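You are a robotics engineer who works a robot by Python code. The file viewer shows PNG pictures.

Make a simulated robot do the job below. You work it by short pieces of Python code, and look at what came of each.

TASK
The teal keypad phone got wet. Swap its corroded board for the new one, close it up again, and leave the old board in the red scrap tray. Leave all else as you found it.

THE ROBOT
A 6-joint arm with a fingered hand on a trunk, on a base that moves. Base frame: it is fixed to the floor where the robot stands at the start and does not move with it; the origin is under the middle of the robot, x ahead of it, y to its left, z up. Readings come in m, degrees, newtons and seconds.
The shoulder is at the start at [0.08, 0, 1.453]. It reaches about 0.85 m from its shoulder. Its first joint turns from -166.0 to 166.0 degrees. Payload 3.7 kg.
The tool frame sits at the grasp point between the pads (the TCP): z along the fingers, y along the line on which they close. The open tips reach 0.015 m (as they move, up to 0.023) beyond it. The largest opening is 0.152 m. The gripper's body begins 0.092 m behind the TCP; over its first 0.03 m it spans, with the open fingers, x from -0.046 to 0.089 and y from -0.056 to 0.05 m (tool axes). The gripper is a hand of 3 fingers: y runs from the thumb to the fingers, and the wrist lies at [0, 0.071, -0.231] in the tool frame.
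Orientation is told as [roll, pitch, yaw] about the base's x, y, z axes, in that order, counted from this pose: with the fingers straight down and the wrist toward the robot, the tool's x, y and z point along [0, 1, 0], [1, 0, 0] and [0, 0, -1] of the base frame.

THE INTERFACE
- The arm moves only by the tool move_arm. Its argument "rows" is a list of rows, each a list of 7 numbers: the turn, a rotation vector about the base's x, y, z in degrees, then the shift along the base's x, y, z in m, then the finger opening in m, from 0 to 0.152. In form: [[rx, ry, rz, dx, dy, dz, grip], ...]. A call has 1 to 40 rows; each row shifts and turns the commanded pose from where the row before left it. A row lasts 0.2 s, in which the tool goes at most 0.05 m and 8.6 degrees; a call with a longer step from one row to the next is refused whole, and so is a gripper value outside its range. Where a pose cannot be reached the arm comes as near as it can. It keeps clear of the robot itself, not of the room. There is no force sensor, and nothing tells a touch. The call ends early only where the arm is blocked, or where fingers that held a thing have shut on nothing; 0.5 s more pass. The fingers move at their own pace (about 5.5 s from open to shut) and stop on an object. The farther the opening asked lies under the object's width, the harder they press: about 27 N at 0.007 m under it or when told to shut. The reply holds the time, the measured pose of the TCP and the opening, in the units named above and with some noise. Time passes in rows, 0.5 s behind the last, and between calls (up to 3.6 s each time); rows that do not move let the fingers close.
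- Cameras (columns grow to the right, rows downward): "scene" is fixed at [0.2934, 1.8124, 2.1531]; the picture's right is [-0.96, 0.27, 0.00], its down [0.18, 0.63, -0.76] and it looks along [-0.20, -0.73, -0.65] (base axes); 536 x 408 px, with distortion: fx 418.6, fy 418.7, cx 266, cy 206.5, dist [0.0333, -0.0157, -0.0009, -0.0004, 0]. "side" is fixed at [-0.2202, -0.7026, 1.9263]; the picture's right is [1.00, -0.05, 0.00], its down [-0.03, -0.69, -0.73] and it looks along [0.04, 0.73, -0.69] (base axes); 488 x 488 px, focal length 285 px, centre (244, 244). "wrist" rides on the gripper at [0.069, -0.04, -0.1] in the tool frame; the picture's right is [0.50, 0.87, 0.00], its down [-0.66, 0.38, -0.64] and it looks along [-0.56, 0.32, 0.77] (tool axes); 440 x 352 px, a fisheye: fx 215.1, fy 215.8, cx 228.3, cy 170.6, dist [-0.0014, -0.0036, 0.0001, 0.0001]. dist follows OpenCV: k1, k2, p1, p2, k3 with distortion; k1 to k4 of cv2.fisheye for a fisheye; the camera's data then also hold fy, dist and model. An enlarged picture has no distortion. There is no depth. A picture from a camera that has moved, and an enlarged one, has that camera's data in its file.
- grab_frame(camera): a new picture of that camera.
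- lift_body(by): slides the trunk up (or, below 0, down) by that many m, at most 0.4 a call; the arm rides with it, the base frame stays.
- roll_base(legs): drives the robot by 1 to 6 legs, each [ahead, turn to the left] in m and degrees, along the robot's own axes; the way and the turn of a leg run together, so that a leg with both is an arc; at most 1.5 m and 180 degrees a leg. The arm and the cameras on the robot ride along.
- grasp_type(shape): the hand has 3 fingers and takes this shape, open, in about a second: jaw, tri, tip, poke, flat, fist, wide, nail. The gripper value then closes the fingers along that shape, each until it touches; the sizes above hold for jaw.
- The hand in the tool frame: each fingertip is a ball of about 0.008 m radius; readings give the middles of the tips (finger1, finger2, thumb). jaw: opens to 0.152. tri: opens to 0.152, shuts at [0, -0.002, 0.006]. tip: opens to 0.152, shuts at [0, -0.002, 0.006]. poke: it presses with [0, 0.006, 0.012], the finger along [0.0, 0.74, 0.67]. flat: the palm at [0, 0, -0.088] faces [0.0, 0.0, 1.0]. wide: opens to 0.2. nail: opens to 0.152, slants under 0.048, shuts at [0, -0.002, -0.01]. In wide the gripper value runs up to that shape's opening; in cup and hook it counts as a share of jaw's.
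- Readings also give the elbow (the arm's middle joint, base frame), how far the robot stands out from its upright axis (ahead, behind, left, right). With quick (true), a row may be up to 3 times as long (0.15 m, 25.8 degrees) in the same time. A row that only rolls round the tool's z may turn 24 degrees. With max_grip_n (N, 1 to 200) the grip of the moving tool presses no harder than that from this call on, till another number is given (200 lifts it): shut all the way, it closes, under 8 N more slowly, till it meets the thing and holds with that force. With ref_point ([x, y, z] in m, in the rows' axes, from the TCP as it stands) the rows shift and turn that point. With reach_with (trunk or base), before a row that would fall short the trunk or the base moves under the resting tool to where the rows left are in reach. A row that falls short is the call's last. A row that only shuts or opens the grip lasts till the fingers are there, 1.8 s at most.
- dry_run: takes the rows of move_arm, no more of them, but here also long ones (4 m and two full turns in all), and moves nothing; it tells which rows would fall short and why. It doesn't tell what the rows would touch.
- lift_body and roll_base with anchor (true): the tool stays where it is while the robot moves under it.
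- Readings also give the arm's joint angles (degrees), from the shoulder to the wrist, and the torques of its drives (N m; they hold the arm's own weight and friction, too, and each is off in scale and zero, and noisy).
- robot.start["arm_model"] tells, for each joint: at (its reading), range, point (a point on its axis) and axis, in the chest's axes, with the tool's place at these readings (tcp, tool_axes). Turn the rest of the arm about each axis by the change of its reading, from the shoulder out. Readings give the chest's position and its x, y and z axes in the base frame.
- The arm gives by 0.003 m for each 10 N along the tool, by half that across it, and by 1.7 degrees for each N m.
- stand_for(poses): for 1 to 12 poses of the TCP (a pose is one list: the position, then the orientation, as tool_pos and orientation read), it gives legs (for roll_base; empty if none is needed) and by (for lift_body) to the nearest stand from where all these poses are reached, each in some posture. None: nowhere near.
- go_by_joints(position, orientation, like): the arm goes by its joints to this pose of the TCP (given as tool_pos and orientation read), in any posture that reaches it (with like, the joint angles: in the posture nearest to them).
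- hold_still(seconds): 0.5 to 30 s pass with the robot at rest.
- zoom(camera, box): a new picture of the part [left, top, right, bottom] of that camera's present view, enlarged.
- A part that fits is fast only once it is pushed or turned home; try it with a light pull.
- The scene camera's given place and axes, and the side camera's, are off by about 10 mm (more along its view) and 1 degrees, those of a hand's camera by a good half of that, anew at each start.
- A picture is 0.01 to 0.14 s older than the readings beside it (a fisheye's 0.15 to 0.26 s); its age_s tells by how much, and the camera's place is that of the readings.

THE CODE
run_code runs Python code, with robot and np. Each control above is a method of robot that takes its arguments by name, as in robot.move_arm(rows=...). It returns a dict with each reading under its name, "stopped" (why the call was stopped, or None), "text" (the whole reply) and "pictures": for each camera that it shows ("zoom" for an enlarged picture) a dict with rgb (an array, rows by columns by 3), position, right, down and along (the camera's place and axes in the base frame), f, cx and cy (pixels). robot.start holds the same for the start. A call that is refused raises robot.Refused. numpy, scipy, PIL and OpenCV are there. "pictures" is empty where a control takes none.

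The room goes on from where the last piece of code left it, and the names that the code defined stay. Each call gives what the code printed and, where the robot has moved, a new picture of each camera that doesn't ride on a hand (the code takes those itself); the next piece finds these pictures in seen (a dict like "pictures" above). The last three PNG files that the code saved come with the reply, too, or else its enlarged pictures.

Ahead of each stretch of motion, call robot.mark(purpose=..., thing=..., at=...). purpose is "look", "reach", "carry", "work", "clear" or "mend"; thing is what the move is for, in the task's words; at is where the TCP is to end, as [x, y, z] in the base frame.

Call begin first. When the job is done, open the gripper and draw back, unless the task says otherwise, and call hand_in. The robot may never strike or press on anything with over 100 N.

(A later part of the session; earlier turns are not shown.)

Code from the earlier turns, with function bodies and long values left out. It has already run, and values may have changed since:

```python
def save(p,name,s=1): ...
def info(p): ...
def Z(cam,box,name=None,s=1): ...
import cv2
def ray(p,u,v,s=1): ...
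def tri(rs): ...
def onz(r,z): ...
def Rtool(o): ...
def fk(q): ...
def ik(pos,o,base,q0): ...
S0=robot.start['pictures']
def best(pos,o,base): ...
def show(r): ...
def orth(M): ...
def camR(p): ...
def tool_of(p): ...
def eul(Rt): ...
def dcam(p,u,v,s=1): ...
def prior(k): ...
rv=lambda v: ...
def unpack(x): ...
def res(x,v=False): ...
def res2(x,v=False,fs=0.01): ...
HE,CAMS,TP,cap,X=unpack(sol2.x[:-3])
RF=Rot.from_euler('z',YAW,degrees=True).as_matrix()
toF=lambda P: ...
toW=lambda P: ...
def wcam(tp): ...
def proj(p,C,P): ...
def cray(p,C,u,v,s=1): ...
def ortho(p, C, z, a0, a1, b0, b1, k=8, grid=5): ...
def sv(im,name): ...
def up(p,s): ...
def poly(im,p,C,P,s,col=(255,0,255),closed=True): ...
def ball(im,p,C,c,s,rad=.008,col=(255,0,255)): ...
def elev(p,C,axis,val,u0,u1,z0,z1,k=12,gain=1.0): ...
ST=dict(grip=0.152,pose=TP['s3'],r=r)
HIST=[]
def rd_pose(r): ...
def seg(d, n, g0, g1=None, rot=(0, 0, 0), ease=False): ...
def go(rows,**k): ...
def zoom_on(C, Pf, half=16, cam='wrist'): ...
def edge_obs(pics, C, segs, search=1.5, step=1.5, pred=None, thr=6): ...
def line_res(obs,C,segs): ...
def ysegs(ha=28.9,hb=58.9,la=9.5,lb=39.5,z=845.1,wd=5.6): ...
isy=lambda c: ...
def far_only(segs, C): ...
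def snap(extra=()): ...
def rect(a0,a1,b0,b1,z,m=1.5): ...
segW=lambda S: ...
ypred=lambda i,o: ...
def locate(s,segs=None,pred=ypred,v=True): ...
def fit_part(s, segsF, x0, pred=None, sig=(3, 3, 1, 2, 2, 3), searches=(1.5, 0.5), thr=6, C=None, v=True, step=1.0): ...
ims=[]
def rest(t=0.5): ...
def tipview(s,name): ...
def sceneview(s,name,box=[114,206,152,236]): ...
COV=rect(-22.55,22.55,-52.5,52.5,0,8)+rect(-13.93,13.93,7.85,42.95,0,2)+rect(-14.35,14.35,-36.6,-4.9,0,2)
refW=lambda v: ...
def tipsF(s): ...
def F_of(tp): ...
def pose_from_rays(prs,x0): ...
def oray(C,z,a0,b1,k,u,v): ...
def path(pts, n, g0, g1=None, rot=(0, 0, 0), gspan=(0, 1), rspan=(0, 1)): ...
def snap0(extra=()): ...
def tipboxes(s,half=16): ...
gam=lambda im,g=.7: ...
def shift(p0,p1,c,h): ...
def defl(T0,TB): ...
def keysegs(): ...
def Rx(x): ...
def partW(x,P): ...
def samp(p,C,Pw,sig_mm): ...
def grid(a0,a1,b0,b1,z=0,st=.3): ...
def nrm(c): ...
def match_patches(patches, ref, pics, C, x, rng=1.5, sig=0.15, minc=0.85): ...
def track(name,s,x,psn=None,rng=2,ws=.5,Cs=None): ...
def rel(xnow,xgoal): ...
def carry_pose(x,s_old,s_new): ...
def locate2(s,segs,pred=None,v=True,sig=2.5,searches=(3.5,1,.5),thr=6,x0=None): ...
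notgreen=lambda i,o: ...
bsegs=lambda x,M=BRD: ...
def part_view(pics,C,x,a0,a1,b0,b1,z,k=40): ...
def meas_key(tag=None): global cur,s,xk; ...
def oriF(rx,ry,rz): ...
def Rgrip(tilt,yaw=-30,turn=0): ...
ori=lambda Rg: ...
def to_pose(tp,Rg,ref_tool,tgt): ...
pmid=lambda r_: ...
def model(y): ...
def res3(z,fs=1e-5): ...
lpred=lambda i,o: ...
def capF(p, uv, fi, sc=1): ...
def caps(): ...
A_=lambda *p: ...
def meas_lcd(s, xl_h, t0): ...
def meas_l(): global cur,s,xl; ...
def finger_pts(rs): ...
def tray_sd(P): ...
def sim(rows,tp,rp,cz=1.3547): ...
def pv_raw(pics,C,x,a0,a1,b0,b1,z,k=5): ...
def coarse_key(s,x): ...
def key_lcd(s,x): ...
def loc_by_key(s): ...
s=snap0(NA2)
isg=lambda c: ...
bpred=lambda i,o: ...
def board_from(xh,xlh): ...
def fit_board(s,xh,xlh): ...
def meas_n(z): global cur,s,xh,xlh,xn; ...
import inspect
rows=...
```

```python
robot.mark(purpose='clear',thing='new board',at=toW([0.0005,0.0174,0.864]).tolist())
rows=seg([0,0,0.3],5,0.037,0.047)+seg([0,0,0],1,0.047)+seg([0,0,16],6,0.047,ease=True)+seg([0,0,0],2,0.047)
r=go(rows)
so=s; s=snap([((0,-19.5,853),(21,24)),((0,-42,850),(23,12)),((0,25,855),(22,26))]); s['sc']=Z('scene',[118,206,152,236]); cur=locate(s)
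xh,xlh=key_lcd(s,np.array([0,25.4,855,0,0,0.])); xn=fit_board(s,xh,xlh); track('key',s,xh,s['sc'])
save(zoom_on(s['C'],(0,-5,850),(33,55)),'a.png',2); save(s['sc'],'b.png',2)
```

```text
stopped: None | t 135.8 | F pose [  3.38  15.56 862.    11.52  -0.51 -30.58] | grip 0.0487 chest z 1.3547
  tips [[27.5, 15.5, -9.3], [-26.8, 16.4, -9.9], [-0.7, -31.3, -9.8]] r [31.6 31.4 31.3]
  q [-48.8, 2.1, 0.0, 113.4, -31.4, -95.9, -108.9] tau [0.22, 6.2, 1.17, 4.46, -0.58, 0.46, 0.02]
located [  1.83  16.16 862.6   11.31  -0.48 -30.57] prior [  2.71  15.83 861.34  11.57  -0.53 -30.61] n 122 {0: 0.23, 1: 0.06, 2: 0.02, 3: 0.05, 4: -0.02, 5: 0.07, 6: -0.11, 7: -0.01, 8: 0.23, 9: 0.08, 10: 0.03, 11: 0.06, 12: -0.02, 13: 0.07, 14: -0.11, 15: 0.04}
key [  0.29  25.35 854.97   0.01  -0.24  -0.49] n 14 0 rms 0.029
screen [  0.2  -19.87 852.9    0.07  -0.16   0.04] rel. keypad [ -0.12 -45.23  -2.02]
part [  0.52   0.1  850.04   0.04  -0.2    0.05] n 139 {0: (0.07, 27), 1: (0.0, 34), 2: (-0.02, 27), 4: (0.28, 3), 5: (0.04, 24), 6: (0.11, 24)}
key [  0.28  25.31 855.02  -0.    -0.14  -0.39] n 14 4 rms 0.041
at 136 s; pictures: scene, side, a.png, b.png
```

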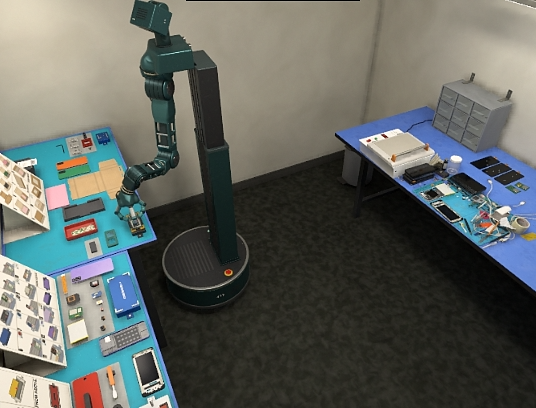

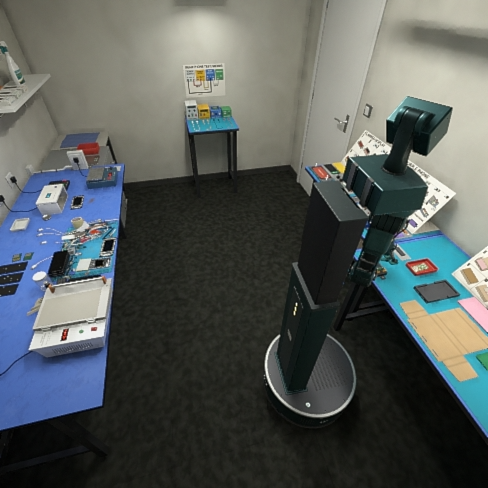

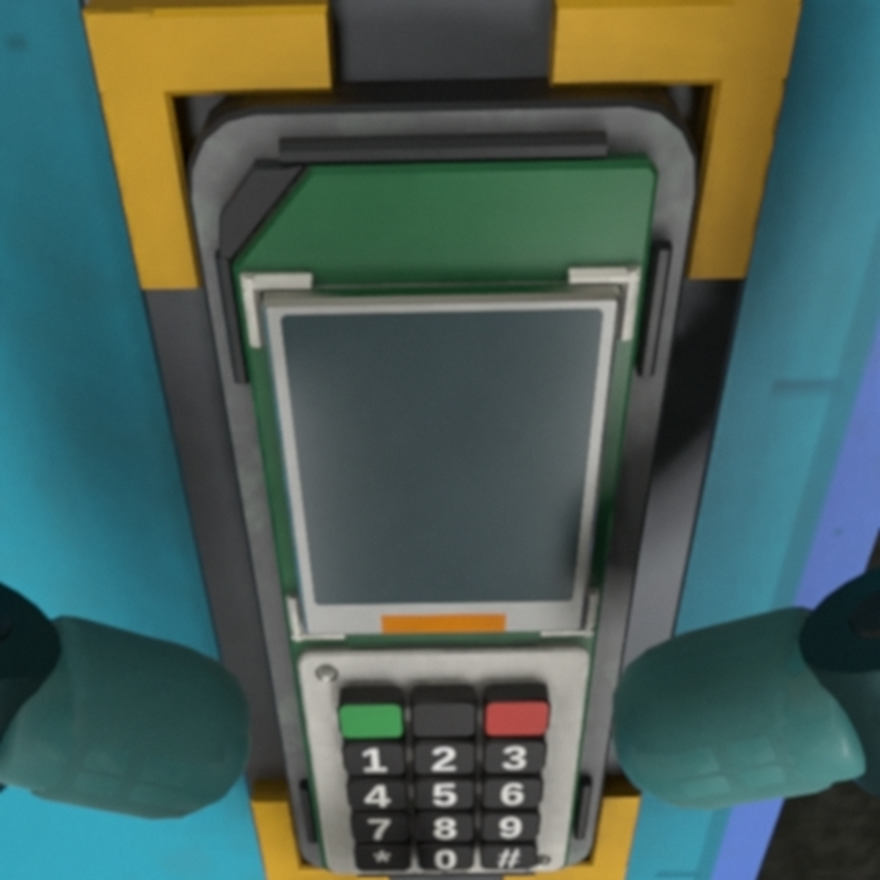

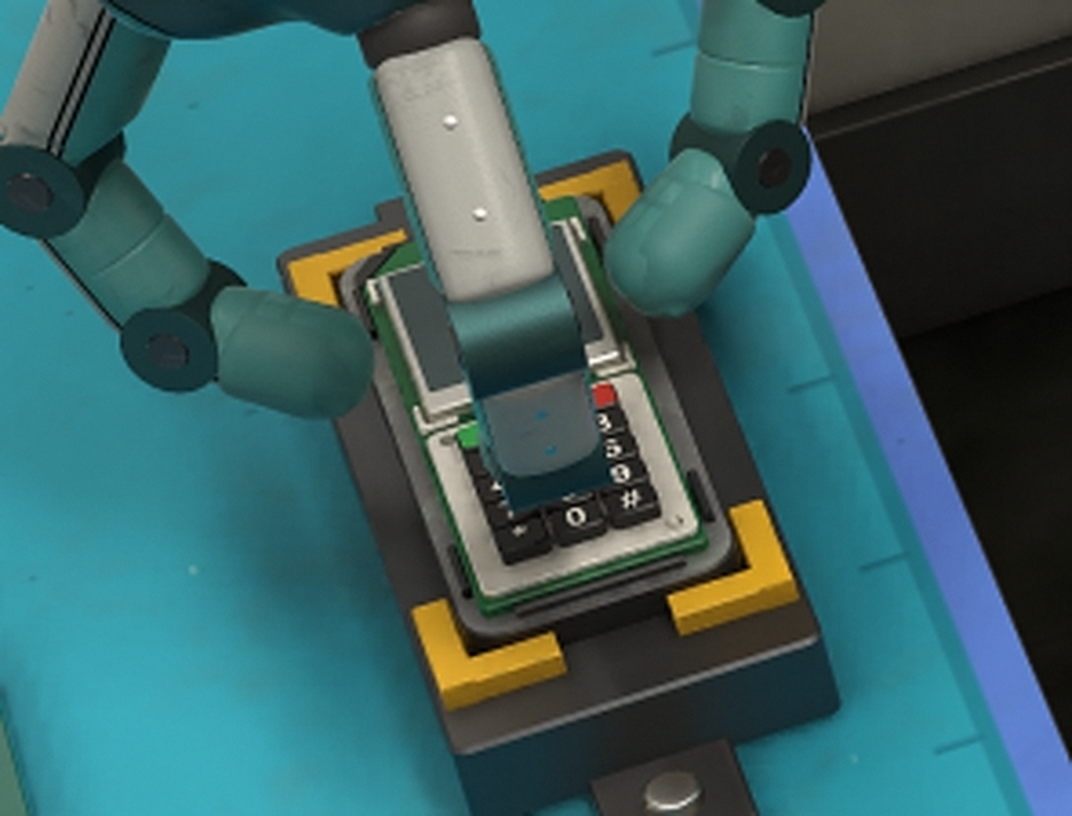

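```python
s_seat=s; xh_seat=xh.copy(); xl_seat=xlh.copy(); xn_seat=xn.copy()
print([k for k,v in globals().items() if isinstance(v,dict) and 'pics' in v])
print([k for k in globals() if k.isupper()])
print(np.array(COV).round(2).tolist())
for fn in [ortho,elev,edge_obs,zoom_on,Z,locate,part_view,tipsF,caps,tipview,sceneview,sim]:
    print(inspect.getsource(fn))
```

```text
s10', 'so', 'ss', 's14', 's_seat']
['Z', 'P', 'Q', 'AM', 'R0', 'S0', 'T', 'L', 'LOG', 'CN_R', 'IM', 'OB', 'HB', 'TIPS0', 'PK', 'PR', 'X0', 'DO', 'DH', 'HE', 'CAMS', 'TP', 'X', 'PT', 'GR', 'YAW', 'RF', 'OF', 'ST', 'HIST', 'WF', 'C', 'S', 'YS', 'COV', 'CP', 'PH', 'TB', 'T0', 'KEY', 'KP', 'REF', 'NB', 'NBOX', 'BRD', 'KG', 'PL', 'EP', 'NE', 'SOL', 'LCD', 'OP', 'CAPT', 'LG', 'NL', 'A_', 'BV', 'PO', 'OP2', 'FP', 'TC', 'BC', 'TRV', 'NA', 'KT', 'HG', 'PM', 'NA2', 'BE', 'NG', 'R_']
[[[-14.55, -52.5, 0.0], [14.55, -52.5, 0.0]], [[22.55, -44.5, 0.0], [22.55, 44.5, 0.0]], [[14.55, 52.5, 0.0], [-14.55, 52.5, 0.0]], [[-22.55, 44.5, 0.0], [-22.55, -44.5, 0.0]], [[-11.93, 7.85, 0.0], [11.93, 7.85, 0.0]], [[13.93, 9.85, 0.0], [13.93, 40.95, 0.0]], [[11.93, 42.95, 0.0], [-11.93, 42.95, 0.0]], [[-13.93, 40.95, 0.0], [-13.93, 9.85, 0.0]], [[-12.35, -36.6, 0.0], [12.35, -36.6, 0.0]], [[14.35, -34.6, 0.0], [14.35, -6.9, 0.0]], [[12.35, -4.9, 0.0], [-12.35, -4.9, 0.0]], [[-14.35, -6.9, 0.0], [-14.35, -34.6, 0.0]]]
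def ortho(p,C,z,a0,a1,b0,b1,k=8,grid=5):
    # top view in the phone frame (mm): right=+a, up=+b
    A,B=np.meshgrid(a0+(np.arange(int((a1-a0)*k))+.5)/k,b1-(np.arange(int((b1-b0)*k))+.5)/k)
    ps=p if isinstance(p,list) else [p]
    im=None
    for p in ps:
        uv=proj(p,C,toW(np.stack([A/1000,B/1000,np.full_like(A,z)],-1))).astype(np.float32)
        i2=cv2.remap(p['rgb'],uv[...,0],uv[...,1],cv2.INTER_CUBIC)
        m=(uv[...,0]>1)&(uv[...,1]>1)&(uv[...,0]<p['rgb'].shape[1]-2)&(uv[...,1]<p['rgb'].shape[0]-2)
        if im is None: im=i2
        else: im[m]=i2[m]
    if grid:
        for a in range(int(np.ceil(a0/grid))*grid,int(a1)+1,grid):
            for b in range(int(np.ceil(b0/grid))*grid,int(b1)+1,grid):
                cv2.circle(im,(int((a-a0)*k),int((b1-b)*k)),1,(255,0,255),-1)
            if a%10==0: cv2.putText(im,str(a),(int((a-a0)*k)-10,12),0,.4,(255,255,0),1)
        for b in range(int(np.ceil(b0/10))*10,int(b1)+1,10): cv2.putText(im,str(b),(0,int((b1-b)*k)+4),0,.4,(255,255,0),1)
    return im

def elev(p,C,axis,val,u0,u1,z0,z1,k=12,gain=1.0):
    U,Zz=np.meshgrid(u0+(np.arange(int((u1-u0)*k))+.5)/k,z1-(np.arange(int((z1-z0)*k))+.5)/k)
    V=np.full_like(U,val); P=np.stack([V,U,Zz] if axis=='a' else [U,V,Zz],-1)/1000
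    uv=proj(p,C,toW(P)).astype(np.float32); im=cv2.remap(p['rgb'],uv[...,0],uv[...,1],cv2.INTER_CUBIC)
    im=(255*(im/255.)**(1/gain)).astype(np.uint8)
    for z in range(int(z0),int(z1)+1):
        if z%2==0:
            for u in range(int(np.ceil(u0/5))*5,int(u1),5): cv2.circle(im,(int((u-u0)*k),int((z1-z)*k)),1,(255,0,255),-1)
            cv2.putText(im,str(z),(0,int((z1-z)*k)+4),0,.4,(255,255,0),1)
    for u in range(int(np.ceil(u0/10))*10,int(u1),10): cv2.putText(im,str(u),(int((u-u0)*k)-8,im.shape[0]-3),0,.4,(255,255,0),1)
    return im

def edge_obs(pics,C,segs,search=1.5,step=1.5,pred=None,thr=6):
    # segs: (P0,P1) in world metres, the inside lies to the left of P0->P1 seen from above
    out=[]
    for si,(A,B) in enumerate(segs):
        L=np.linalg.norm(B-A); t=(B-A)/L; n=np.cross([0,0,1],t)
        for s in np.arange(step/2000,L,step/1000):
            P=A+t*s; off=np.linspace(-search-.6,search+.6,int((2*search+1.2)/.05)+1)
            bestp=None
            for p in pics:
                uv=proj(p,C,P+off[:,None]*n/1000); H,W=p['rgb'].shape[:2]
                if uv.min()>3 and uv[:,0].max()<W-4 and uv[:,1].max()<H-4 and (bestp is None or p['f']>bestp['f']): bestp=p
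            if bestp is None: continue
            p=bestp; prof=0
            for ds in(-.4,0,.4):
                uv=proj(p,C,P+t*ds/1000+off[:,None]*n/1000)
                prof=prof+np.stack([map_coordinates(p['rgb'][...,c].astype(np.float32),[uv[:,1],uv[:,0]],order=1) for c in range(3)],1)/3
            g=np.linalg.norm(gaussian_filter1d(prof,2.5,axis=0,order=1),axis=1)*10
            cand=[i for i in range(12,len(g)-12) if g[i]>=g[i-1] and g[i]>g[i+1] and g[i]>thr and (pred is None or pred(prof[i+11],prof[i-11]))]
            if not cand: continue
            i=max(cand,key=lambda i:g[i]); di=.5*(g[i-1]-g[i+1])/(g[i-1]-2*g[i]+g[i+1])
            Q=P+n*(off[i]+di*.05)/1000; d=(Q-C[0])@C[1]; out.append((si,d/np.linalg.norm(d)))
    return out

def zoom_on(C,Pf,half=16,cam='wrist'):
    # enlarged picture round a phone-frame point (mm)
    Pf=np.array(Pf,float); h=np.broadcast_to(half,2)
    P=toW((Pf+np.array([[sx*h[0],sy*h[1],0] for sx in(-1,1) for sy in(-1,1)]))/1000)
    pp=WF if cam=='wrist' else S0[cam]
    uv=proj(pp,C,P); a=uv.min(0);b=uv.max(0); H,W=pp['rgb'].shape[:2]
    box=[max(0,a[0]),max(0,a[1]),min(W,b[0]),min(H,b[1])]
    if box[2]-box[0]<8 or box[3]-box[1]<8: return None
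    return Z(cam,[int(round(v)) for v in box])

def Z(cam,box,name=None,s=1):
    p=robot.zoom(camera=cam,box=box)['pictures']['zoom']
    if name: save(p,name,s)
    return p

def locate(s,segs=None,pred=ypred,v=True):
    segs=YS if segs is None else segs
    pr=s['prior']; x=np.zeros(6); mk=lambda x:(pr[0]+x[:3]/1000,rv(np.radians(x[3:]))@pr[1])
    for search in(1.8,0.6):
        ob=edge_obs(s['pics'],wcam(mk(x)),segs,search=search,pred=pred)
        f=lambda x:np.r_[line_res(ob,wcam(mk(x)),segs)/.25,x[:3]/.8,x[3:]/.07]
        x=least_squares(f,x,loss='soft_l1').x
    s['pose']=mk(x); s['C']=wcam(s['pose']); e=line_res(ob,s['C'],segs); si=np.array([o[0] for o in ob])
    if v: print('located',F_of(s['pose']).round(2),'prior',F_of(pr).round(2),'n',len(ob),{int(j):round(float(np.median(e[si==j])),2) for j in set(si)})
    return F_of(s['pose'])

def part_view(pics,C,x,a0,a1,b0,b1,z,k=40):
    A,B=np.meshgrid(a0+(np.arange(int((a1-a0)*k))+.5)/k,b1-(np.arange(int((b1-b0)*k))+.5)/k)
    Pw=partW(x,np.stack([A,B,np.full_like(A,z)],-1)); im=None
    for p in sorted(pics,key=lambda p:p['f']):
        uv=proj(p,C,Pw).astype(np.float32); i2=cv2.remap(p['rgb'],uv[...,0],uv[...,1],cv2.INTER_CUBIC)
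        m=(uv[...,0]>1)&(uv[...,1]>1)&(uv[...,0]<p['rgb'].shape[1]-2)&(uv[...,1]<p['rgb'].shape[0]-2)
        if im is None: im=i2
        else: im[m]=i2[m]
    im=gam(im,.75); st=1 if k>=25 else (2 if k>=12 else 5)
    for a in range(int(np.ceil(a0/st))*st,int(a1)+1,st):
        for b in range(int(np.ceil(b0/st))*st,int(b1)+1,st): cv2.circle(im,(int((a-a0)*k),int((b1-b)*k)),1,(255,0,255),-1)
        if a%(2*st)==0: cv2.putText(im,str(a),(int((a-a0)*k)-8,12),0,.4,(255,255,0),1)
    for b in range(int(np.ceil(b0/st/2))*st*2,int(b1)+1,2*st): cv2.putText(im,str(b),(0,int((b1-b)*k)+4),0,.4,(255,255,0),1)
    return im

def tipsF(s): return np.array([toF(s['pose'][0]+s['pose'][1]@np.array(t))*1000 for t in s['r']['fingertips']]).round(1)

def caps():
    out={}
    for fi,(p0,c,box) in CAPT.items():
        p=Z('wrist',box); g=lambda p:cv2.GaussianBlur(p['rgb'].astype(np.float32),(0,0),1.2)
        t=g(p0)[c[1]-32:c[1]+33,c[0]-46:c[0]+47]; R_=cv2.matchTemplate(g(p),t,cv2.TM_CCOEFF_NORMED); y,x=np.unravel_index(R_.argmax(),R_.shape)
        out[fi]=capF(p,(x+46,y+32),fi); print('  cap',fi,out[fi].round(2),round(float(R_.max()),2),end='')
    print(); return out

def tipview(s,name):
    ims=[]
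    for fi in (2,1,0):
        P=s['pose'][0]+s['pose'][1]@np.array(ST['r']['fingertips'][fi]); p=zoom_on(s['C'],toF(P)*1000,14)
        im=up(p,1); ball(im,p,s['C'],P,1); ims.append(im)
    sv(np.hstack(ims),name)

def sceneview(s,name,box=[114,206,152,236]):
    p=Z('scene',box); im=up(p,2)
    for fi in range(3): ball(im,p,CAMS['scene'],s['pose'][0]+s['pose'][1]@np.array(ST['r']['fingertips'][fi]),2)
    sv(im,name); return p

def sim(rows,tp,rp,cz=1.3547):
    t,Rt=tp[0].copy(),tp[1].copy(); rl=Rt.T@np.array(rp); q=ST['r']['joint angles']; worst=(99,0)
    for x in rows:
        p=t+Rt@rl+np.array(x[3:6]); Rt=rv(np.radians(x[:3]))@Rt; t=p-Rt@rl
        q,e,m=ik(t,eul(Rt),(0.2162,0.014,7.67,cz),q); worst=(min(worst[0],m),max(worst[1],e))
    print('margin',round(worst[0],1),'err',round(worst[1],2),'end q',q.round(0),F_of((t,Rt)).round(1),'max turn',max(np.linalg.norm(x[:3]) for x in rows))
at 136 s; pictures: none, as the robot has not moved
```

```python
pics=s['pics']+[zoom_on(s['C'],(sa*20,b,847),(9,14)) for sa in(1,-1) for b in(-42,-20,2,22)]+[zoom_on(s['C'],(0,-50,847),(14,8))]
pics=sorted([p for p in pics if p is not None],key=lambda p:p['f'])
s['pics']=pics
sv(gam(ortho([s['w']]+pics,s['C'],.8473,-31,31,-60,-15,k=18),.7),'a.png')
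sv(gam(ortho([s['w']]+pics,s['C'],.8473,-31,31,-5,58,k=14),.7),'b.png')
pc=Z('scene',[98,222,124,252]); save(pc,'c.png',2)
xc=fit_part(dict(pics=[pc],C=CAMS['scene']),COV,[95,-56,830.5,0,0,0],sig=(5,5,.01,.01,.01,5),searches=(3,1.5,.8),thr=3)
```

```text
part [ 93.9  -55.31 830.5   -0.     0.    -0.65] n 49 {1: (-0.06, 18), 2: (0.23, 3), 3: (-0.27, 2), 4: (-0.23, 1), 5: (0.14, 10), 6: (-0.02, 8), 7: (0.07, 7)}
at 136 s; pictures: a.png, b.png, c.png
```

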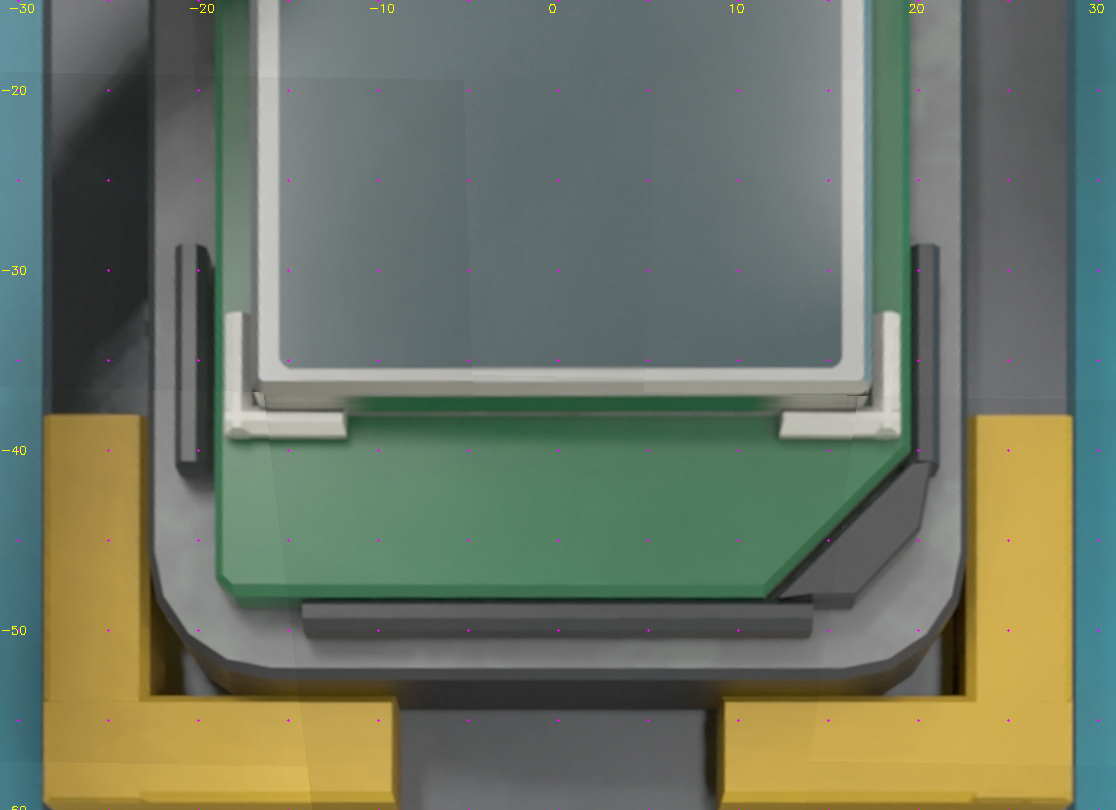

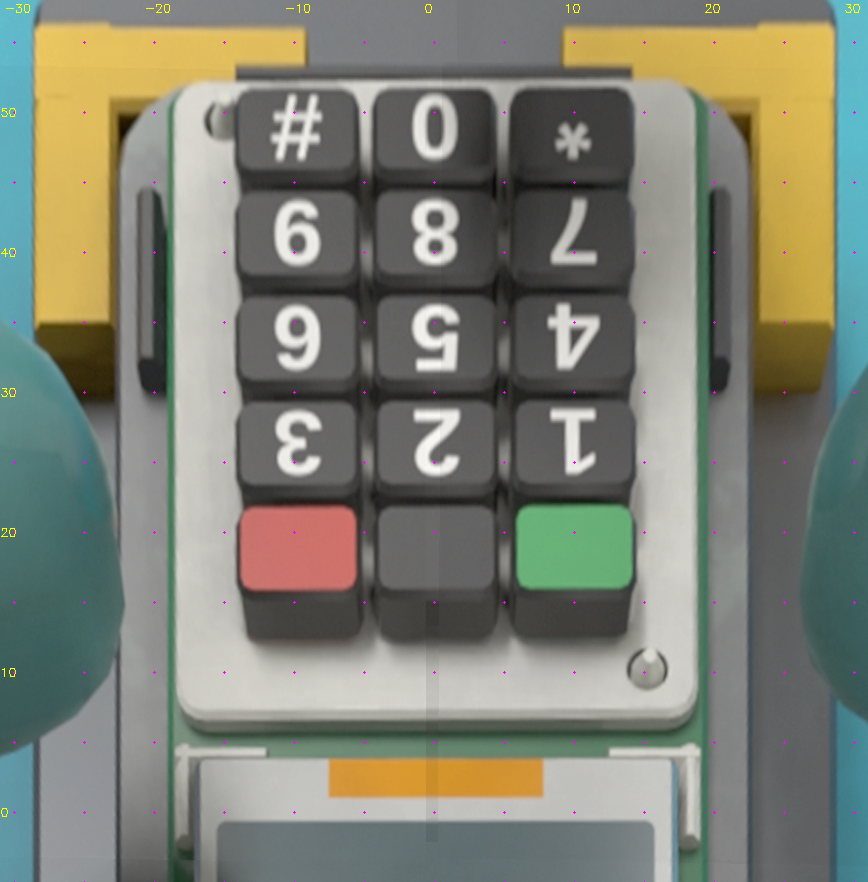

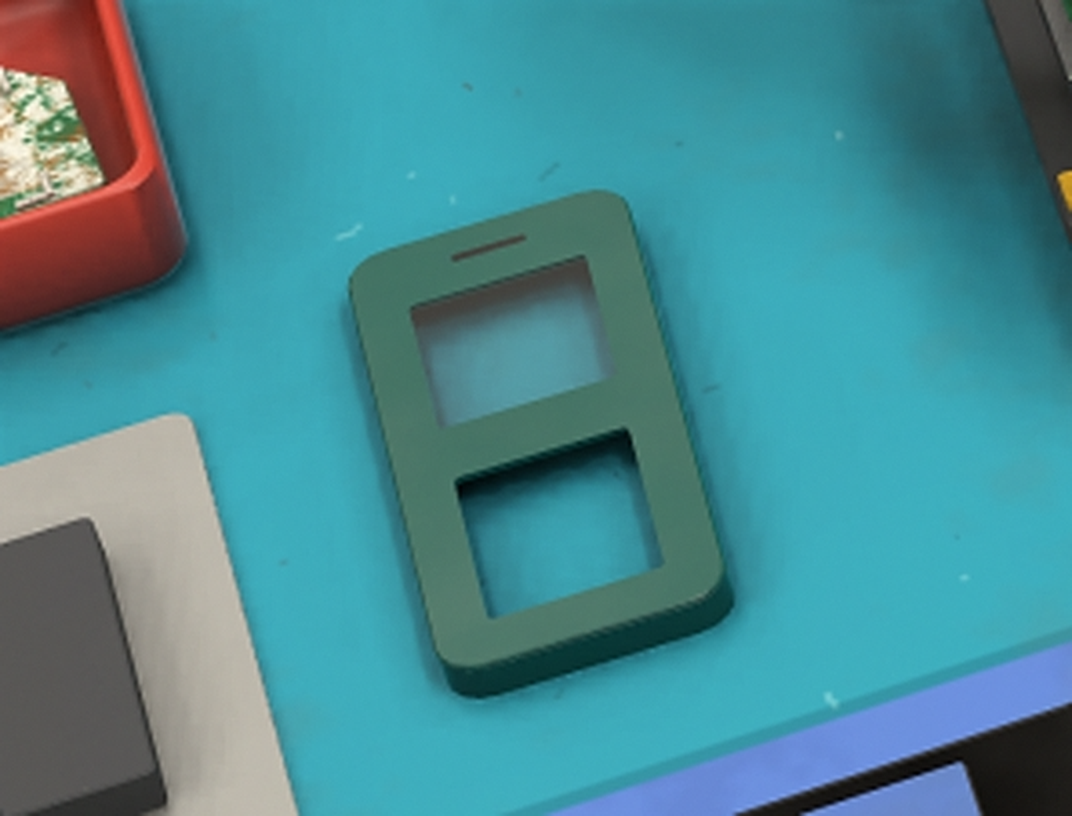

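```python
robot.mark(purpose='reach',thing='front cover of the phone',at=toW([0.0835,-0.0553,0.837]).tolist())
d,ro,rp=to_pose(s['pose'],Rgrip(0,0,-0.65),[0,0,0],[83.5,-55.3,878])
print(d,ro)
rows=path([[d[0]*.12,d[1]*.12,12],[d[0]*.55,d[1]*.55,20],d],12,0.047,0.11,rot=ro,gspan=(.3,1),rspan=(.1,1))
sim(rows,s['pose'],[0,0,0])
r=go(rows,max_grip_n=6)
r=robot.grasp_type(shape='jaw'); print(r['text'][:400]); ST['r']=r; ST['pose']=rd_pose(r)
rows=seg([0,0,-26],13,r['grip_width'] if r['grip_width']<=.152 else .152,0.078,ease=True)+seg([0,0,0],3,0.078)
r=go(rows)
s=snap0([((94,-55,830),(26,56)),((94,-88,830),(26,22)),((94,-55,830),(26,20)),((94,-22,830),(26,22))]); s['sc']=Z('scene',[92,218,130,252]); save(s['sc'],'b.png',2); save(s['w'],'a.png',2)
xcw=fit_part(s,COV,xc,sig=(5,5,3,1,1,5),searches=(3,1.5,.5),thr=3)
```

```text
[ 81.6736 -71.4633  15.4041] [-11.175   -2.4835  29.874 ]
margin 18.0 err 0.0 end q [ -32.    7.    0.  111.  -18.  -82. -154.] [ 83.5 -55.3 878.    0.    0.   -0.7] max turn 3.8630679820615064
stopped: None | t 138.7 | F pose [ 84.26 -55.44 877.5    0.1    0.1   -0.85] | grip 0.1043 chest z 1.3547
  tips [[53.8, 31.4, 6.0], [-53.9, 31.0, 6.1], [0.6, -62.3, 5.8]] r [62.3 62.2 62.3]
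  q [-31.8, 6.5, 0.0, 111.1, -18.5, -81.9, -153.8] tau [-0.15, 6.87, 1.23, 5.09, -0.51, 0.68, 0.02]
clock: 139.6
tool_pos: [0.6151, 0.2417, 0.8774]
orientation: [-0.1, 0.0, -170.1]
grip_width: 0.1469
shape: jaw
fingertips: [[0.0724, 0.0418, 0.0061], [-0.073, 0.042, 0.0059], [0.0001, -0.0841, 0.0053]]
joint angles: [-31.8, 6.4, 0.0, 111.1, -18.6, -81.9, -153.7]
joint torques: [0.22, 7.32, 1.17, 4.72, -0.42, 0.66, -0.02]
elbow: [0.3544, 0.0737, 1.0189]
trunk travel left (down, up): [-0.714, 0.126]
stopped: None | t 143.0 | F pose [ 83.07 -54.19 852.1    0.1    0.1   -0.95] | grip 0.0778 chest z 1.3547
  tips [[40.0, 22.6, 5.7], [-39.7, 22.3, 6.6], [0.2, -47.5, 6.2]] r [45.9 45.5 47.5]
  q [-31.9, 5.2, 0.0, 106.9, -18.9, -76.7, -151.9] tau [0.13, 7.22, 1.15, 4.95, -0.43, 0.62, -0.03]
part [ 95.27 -60.62 843.32  -8.05 -11.87   1.92] n 99 {0: (0.04, 4), 1: (0.02, 15), 2: (-0.01, 4), 3: (-0.05, 29), 5: (0.17, 9), 6: (-0.01, 4), 7: (0.1, 18), 8: (-0.21, 3), 9: (-0.11, 12), 10: (0.04, 1)}
at 143 s; pictures: scene, side, b.png, a.png
```

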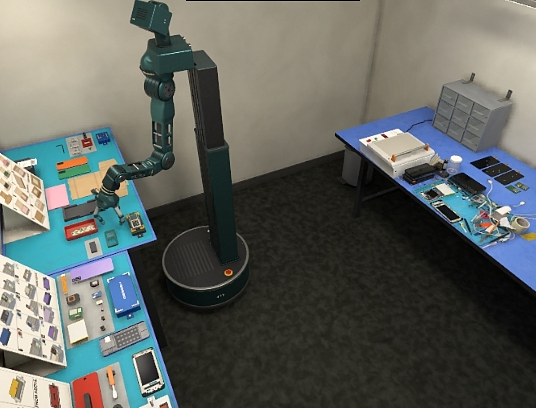

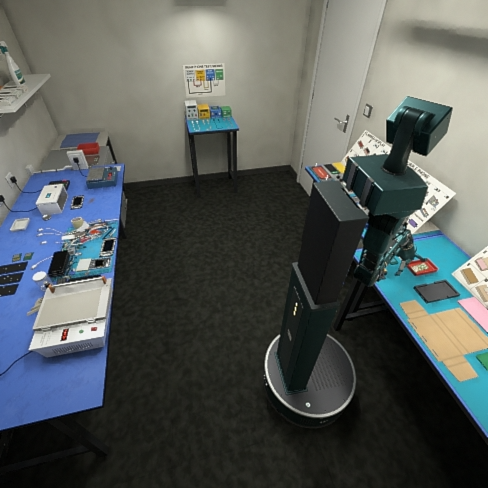

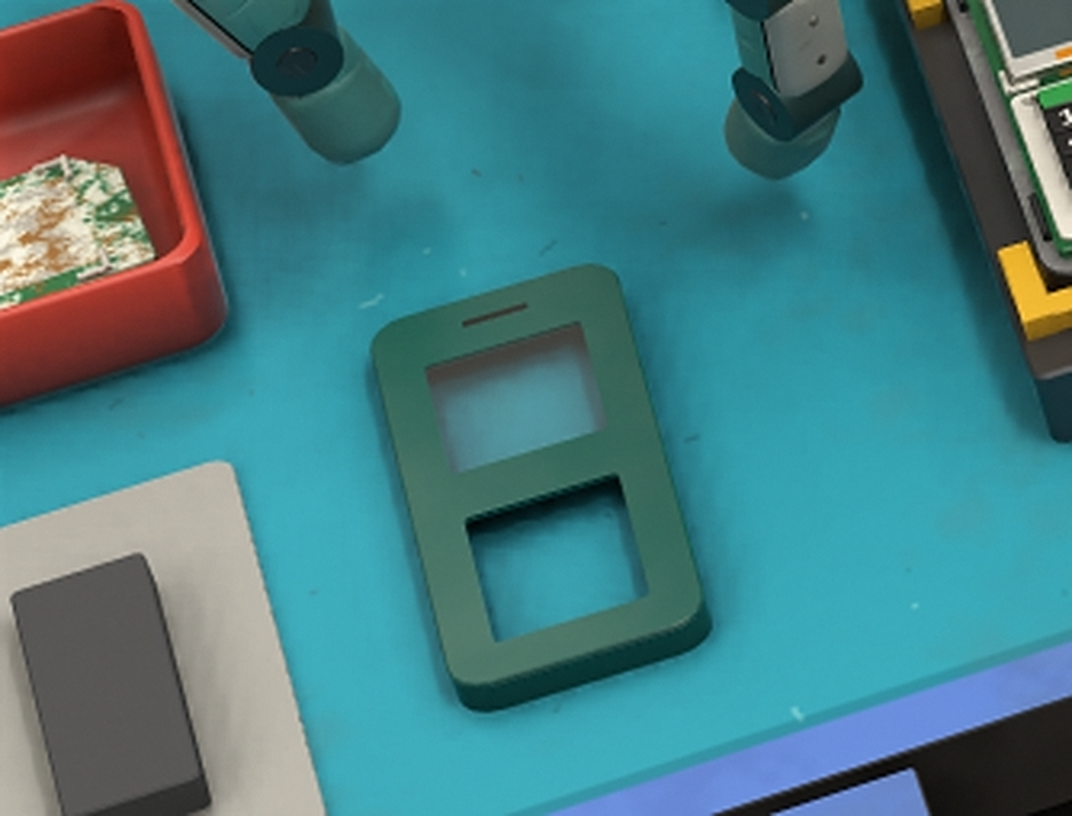

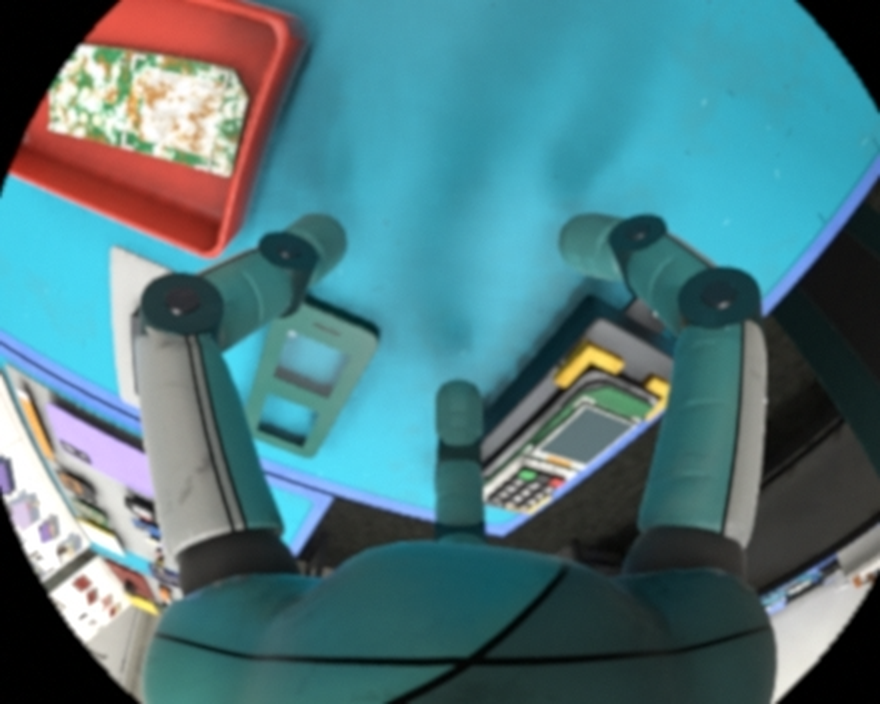

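```python
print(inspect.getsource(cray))
p=s['sc']; C=CAMS['scene']
print(p['rgb'].shape)
def onz(p,C,uv,z):
    d=C[1]@cray(p,uv); t=(z/1000-C[0][2])/d[2]; return toF(C[0]+t*d)*1000
for uv in [(427,368),(582,323),(608,428),(457,472),(465,521),(620,475),(650,594),(498,642)]:
    print(uv,onz(p,C,(uv[0]/2,uv[1]/2),830.5).round(1))
print('proj',proj(p,C,toW(np.array([[.094,-.055,.8305]])))*2, proj(p,C,toW(tipsF(s)/1000))*2)
ims=[]
for i in [12,13,14,15,16,24,29,36,40,44,47,52]:
    pp=HIST[i][1]['pictures']
    if 'scene' in pp:
        im=cv2.resize(pp['scene']['rgb'][195:260,70:160],None,fx=4,fy=4,interpolation=cv2.INTER_CUBIC); cv2.putText(im,str(i),(5,20),0,.7,(255,255,0),2); ims.append(im)
print(len(ims),[list(HIST[i][1]['pictures']) for i in (12,15)])
if len(ims)==12: sv(np.vstack([np.hstack(ims[i:i+3]) for i in range(0,12,3)]),'a.png')
```

```text
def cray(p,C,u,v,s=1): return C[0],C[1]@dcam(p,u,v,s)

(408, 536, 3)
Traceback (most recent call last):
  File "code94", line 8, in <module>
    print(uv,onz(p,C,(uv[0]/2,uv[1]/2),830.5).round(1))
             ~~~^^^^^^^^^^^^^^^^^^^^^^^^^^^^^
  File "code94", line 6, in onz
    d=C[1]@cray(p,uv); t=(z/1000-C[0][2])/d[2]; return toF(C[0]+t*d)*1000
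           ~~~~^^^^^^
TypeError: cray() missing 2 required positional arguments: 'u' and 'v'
at 143 s; pictures: none, as the robot has not moved
```

```python
def onz(p,C,uv,z,sc=2):
    o,d=cray(p,C,uv[0],uv[1],sc); t=(z/1000-o[2])/d[2]; return toF(o+t*d)*1000
for uv in [(427,368),(582,323),(608,428),(457,472),(465,521),(620,475),(650,594),(498,642)]:
    print(uv,onz(p,C,uv,830.5).round(1))
print('proj',proj(p,C,toW(np.array([[.094,-.055,.8305]])))*2, proj(p,C,toW(tipsF(s)/1000))*2)
ims=[]
for i in [12,13,14,15,16,24,29,36,40,44,47,52]:
    pp=HIST[i][1]['pictures']
    if 'scene' in pp:
        im=cv2.resize(pp['scene']['rgb'][195:260,70:160],None,fx=4,fy=4,interpolation=cv2.INTER_CUBIC); cv2.putText(im,str(i),(5,20),0,.7,(255,255,0),2); ims.append(im)
print(len(ims),[list(HIST[i][1]['pictures']) for i in (12,15)])
if len(ims)==12: sv(np.vstack([np.hstack(ims[i:i+3]) for i in range(0,12,3)]),'a.png')
SS=sorted([(v['r']['clock'],k) for k,v in list(globals().items()) if isinstance(v,dict) and 'pics' in v and 'r' in v]); print(SS)
```

```text
(427, 368) [131.2   3.2 830.5]
(582, 323) [102.9   4.2 830.5]
(608, 428) [103.9  35.1 830.5]
(457, 472) [131.1  34.  830.5]
(465, 521) [132.1  47.8 830.5]
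(620, 475) [104.3  48.8 830.5]
(650, 594) [105.3  82.7 830.5]
(498, 642) [132.4  82.3 830.5]
proj [[570.098  116.4501]] [[ 692.2592 -122.6989]
 [ 767.4144  130.8356]
 [ 355.9847  113.3591]]
0 [[], []]
[(12.6, 's4'), (18.9, 's5'), (21.2, 's6'), (33.1, 's7'), (35.9, 's8'), (39.9, 's9'), (46.2, 's10'), (58.8, 'ss'), (64.8, 's14'), (132.6, 'so'), (135.8, 's_seat'), (143.0, 's')]
at 143 s; pictures: none, as the robot has not moved
```

```python
ims=[]
for k in ['s7','s8','s9','s10','ss','s14','so','s_seat','s']:
    im=globals()[k]['w']['rgb'].copy(); cv2.putText(im,k,(5,20),0,.7,(255,255,0),2); ims.append(im)
sv(np.vstack([np.hstack(ims[i:i+3]) for i in range(0,9,3)]),'a.png')
for k in ['s7','s8','s9','s10']: print(k,F_of(globals()[k]['prior']).round(1),globals()[k]['r']['tool_pos'])
```

```text
s7 [ 81.1 -55.1 840.7  -1.3  -1.9  -1.4] [0.6127, 0.2416, 0.8408]
s8 [ 82.  -56.6 836.4  -1.   -1.8  -1.4] [0.6135, 0.2396, 0.836]
s9 [ -3.5  22.  889.3  -0.2  -0.1   0.1] [0.5156, 0.3018, 0.8898]
s10 [ -3.5  22.8 874.5  -0.2  -0.1   0. ] [0.5145, 0.302, 0.8747]
at 143 s; pictures: a.png
```

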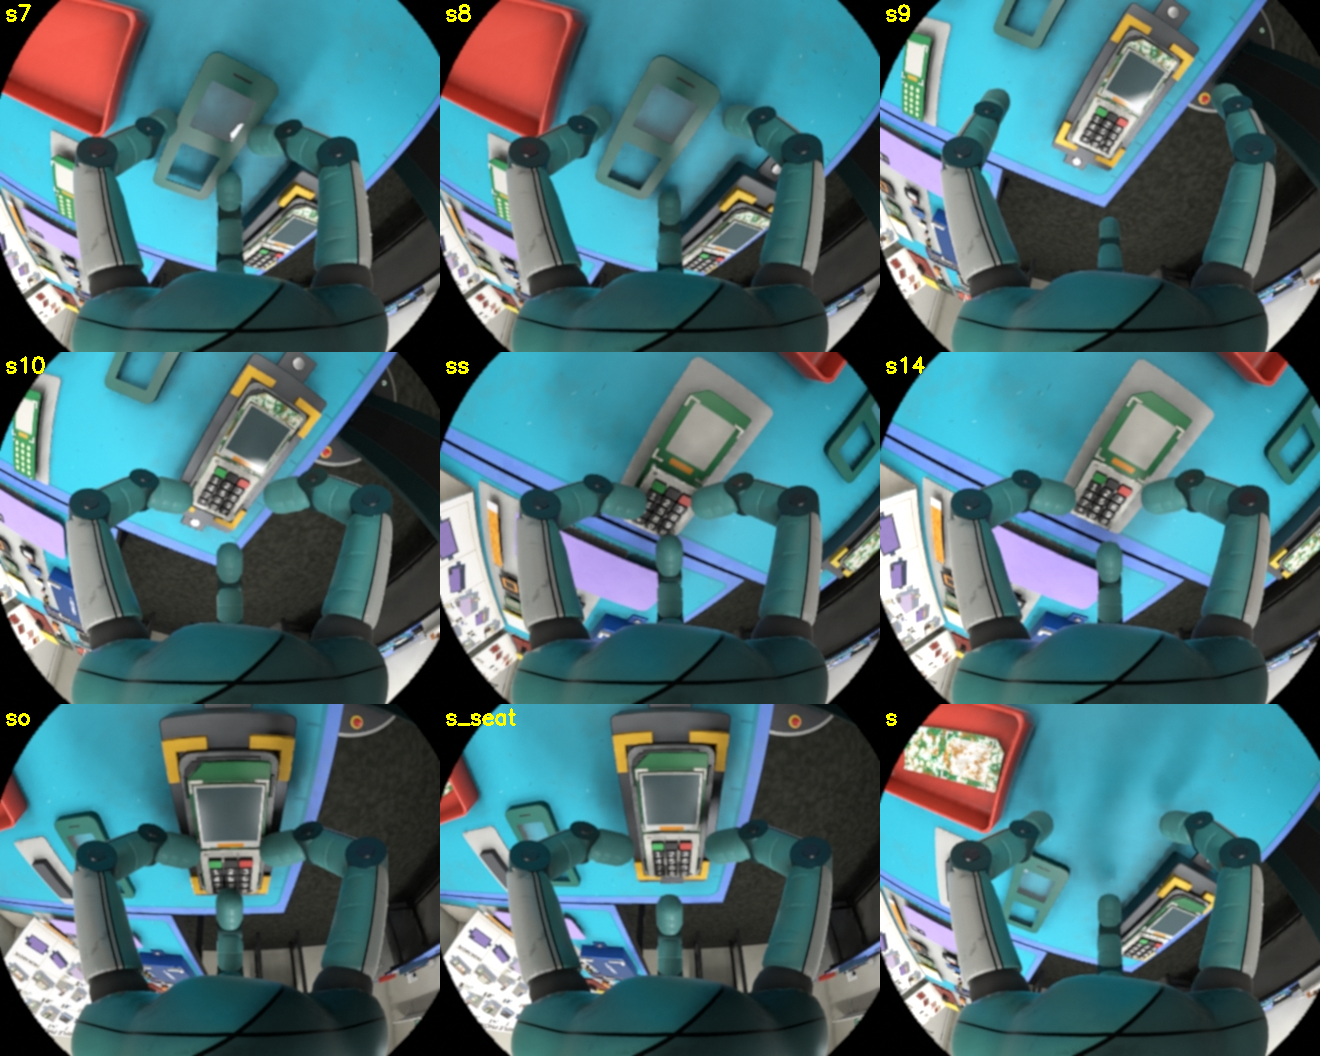

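```python
pc=Z('scene',[101,228,121,249])
xc=fit_part(dict(pics=[pc],C=CAMS['scene']),COV,[117.8,39.9,830.5,0,0,-1.4],sig=(5,5,.01,.01,.01,5),searches=(1.5,.8,.4),thr=3)
def drawcov(p,C,x,k=2):
    im=up(p,k)
    for sg in COV:
        uv=(proj(p,C,partW(x,np.linspace(sg[0],sg[1],14)))+.5)*k-.5
        for u in uv: cv2.circle(im,(int(round(u[0])),int(round(u[1]))),1,(255,0,255),-1)
    return im
sv(drawcov(pc,CAMS['scene'],xc),'a.png')
n_=robot.grab_frame(camera='scene')['pictures']['scene']; n2=robot.grab_frame(camera='side')['pictures']['side']
cr=lambda im,b,k:cv2.resize(im[b[1]:b[3],b[0]:b[2]],None,fx=k,fy=k,interpolation=cv2.INTER_CUBIC)
sv(np.hstack([cr(robot.start['pictures']['scene']['rgb'],[0,115,185,408],3),cr(n_['rgb'],[0,115,185,408],3)]),'b.png')
```

```text
part [118.02  39.51 830.5   -0.01   0.    -1.36] n 439 {0: (0.11, 29), 1: (0.07, 89), 2: (-0.21, 21), 3: (-0.13, 89), 4: (-0.11, 24), 5: (-0.06, 31), 6: (-0.02, 24), 7: (0.08, 31), 8: (-0.16, 20), 9: (-0.09, 28), 10: (0.06, 25), 11: (0.18, 28)}
at 143 s; pictures: a.png, b.png
```

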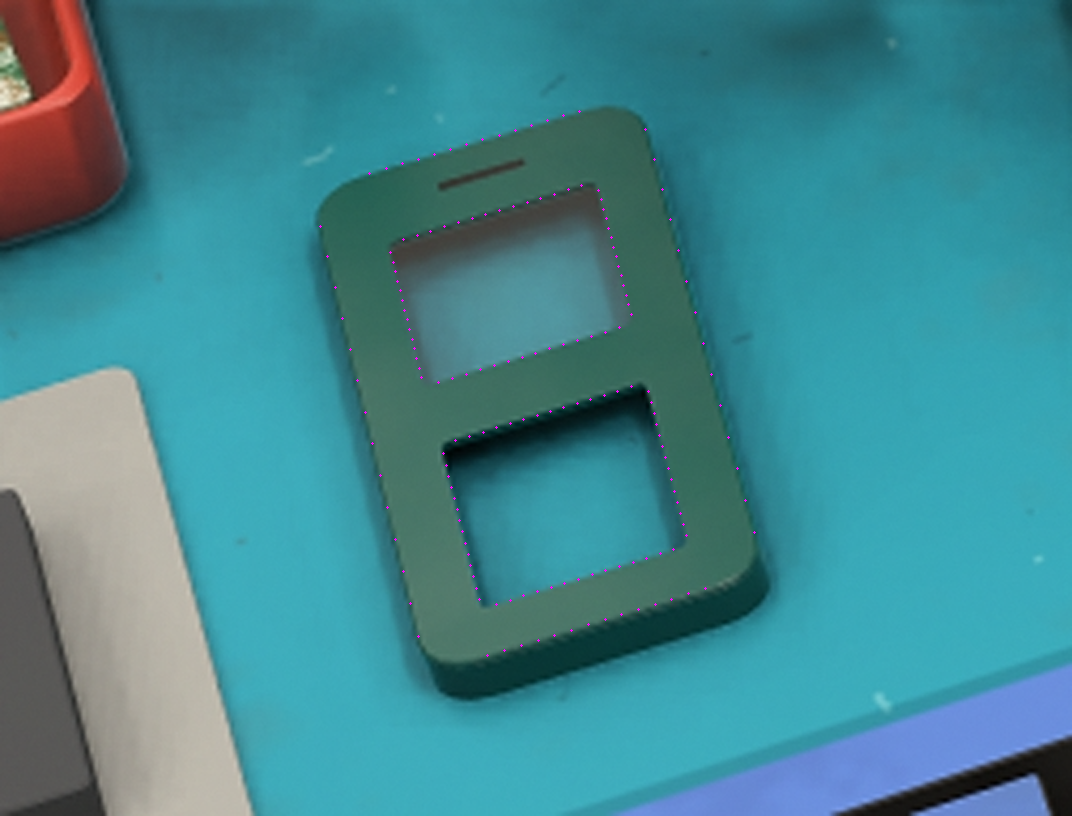

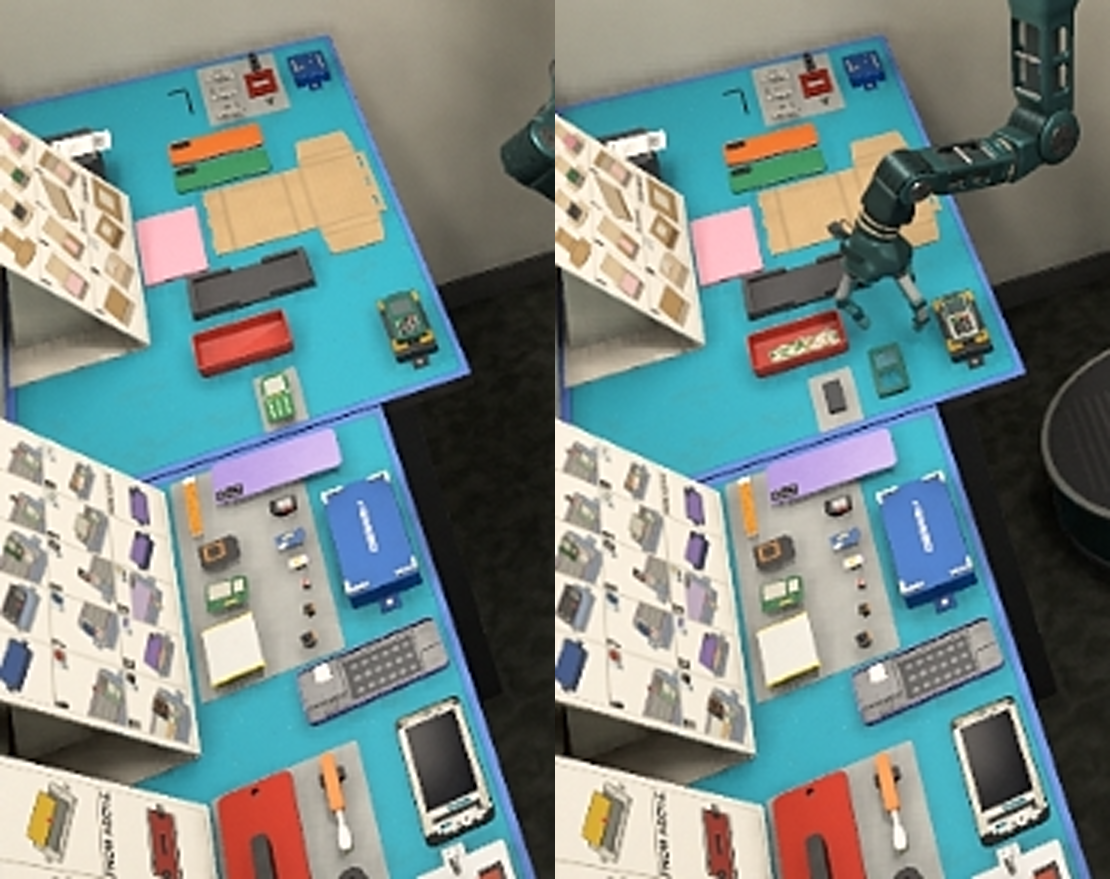

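```python
for k in ['s10','s14']:
    sk=globals()[k]; print(k,proj(sk['w'],wcam(sk['prior']),toW(np.array([[.095,-.031,.8305],[.118,.065,.8305]]))).round())
robot.mark(purpose='reach',thing='front cover of the phone',at=toW([0.107,0.0398,0.837]).tolist())
d,ro,rp=to_pose(s['pose'],Rgrip(0,0,-1.36),[0,0,0],[107,39.8,843])
print(d,ro)
rows=path([[d[0]*.45,d[1]*.5,2],[d[0]*.97,d[1]*.97,-2],d],10,0.078,rot=ro,rspan=(0,.8))+seg([0,0,0],3,0.078)
sim(rows,s['pose'],[0,0,0])
r=go(rows)
def snapc(x,loc=False):
    ex=[(tuple(x[:3]),(26,56))]+[(tuple(x[:3]+np.array([0,db,0])),(26,21)) for db in(-34,0,34)]
    s=(snap if loc else snap0)(ex)
    uv=proj(S0['scene'],CAMS['scene'],toW(x[:3]/1000)); s['sc']=Z('scene',[int(uv[0])-15,int(uv[1])-11,int(uv[0])+16,int(uv[1])+13])
    return s
s=snapc(xc)
xcw=fit_part(s,COV,xc,sig=(5,5,2,.1,.1,2),searches=(2.5,1.2,.5),thr=3)
sv(drawcov(s['pics'][0],s['C'],xcw),'a.png'); save(s['sc'],'b.png',2)
print('hand',F_of(s['pose']).round(2),'hand - cover',(F_of(s['pose'])-xcw).round(2))
```

```text
s10 [[143.   9.]
 [ 85. 109.]]
s14 [[420.  98.]
 [330. 168.]]
[24.5389 94.7922 -9.1857] [-0.1174 -0.0554 -0.466 ]
margin 20.9 err 0.0 end q [ -42.   17.    0.   88.  -26.  -74. -139.] [107.   39.8 843.   -0.    0.   -1.4] max turn 0.07859765134745243
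stopped: None | t 145.7 | F pose [105.96  38.66 843.3   -0.1   -0.2   -1.25] | grip 0.0783 chest z 1.3547
  tips [[40.7, 23.9, 6.1], [-39.7, 22.3, 6.6], [0.2, -47.5, 6.2]] r [47.2 45.5 47.5]
  q [-42.5, 16.9, 0.0, 88.7, -25.9, -74.6, -139.5] tau [0.27, 9.3, 1.17, 4.89, -0.55, 0.59, -0.03]
part [118.98  38.57 828.83   0.27   0.11  -1.57] n 452 {0: (0.18, 29), 1: (0.02, 89), 2: (0.03, 29), 3: (-0.0, 89), 4: (-0.03, 24), 5: (-0.04, 31), 6: (-0.08, 24), 7: (-0.01, 31), 8: (-0.09, 25), 9: (-0.02, 28), 10: (-0.03, 25), 11: (-0.09, 28)}
hand [106.51  39.66 843.79  -0.08  -0.15  -1.3 ] hand - cover [-12.48   1.09  14.95  -0.35  -0.25   0.27]
at 146 s; pictures: scene, side, a.png, b.png
```

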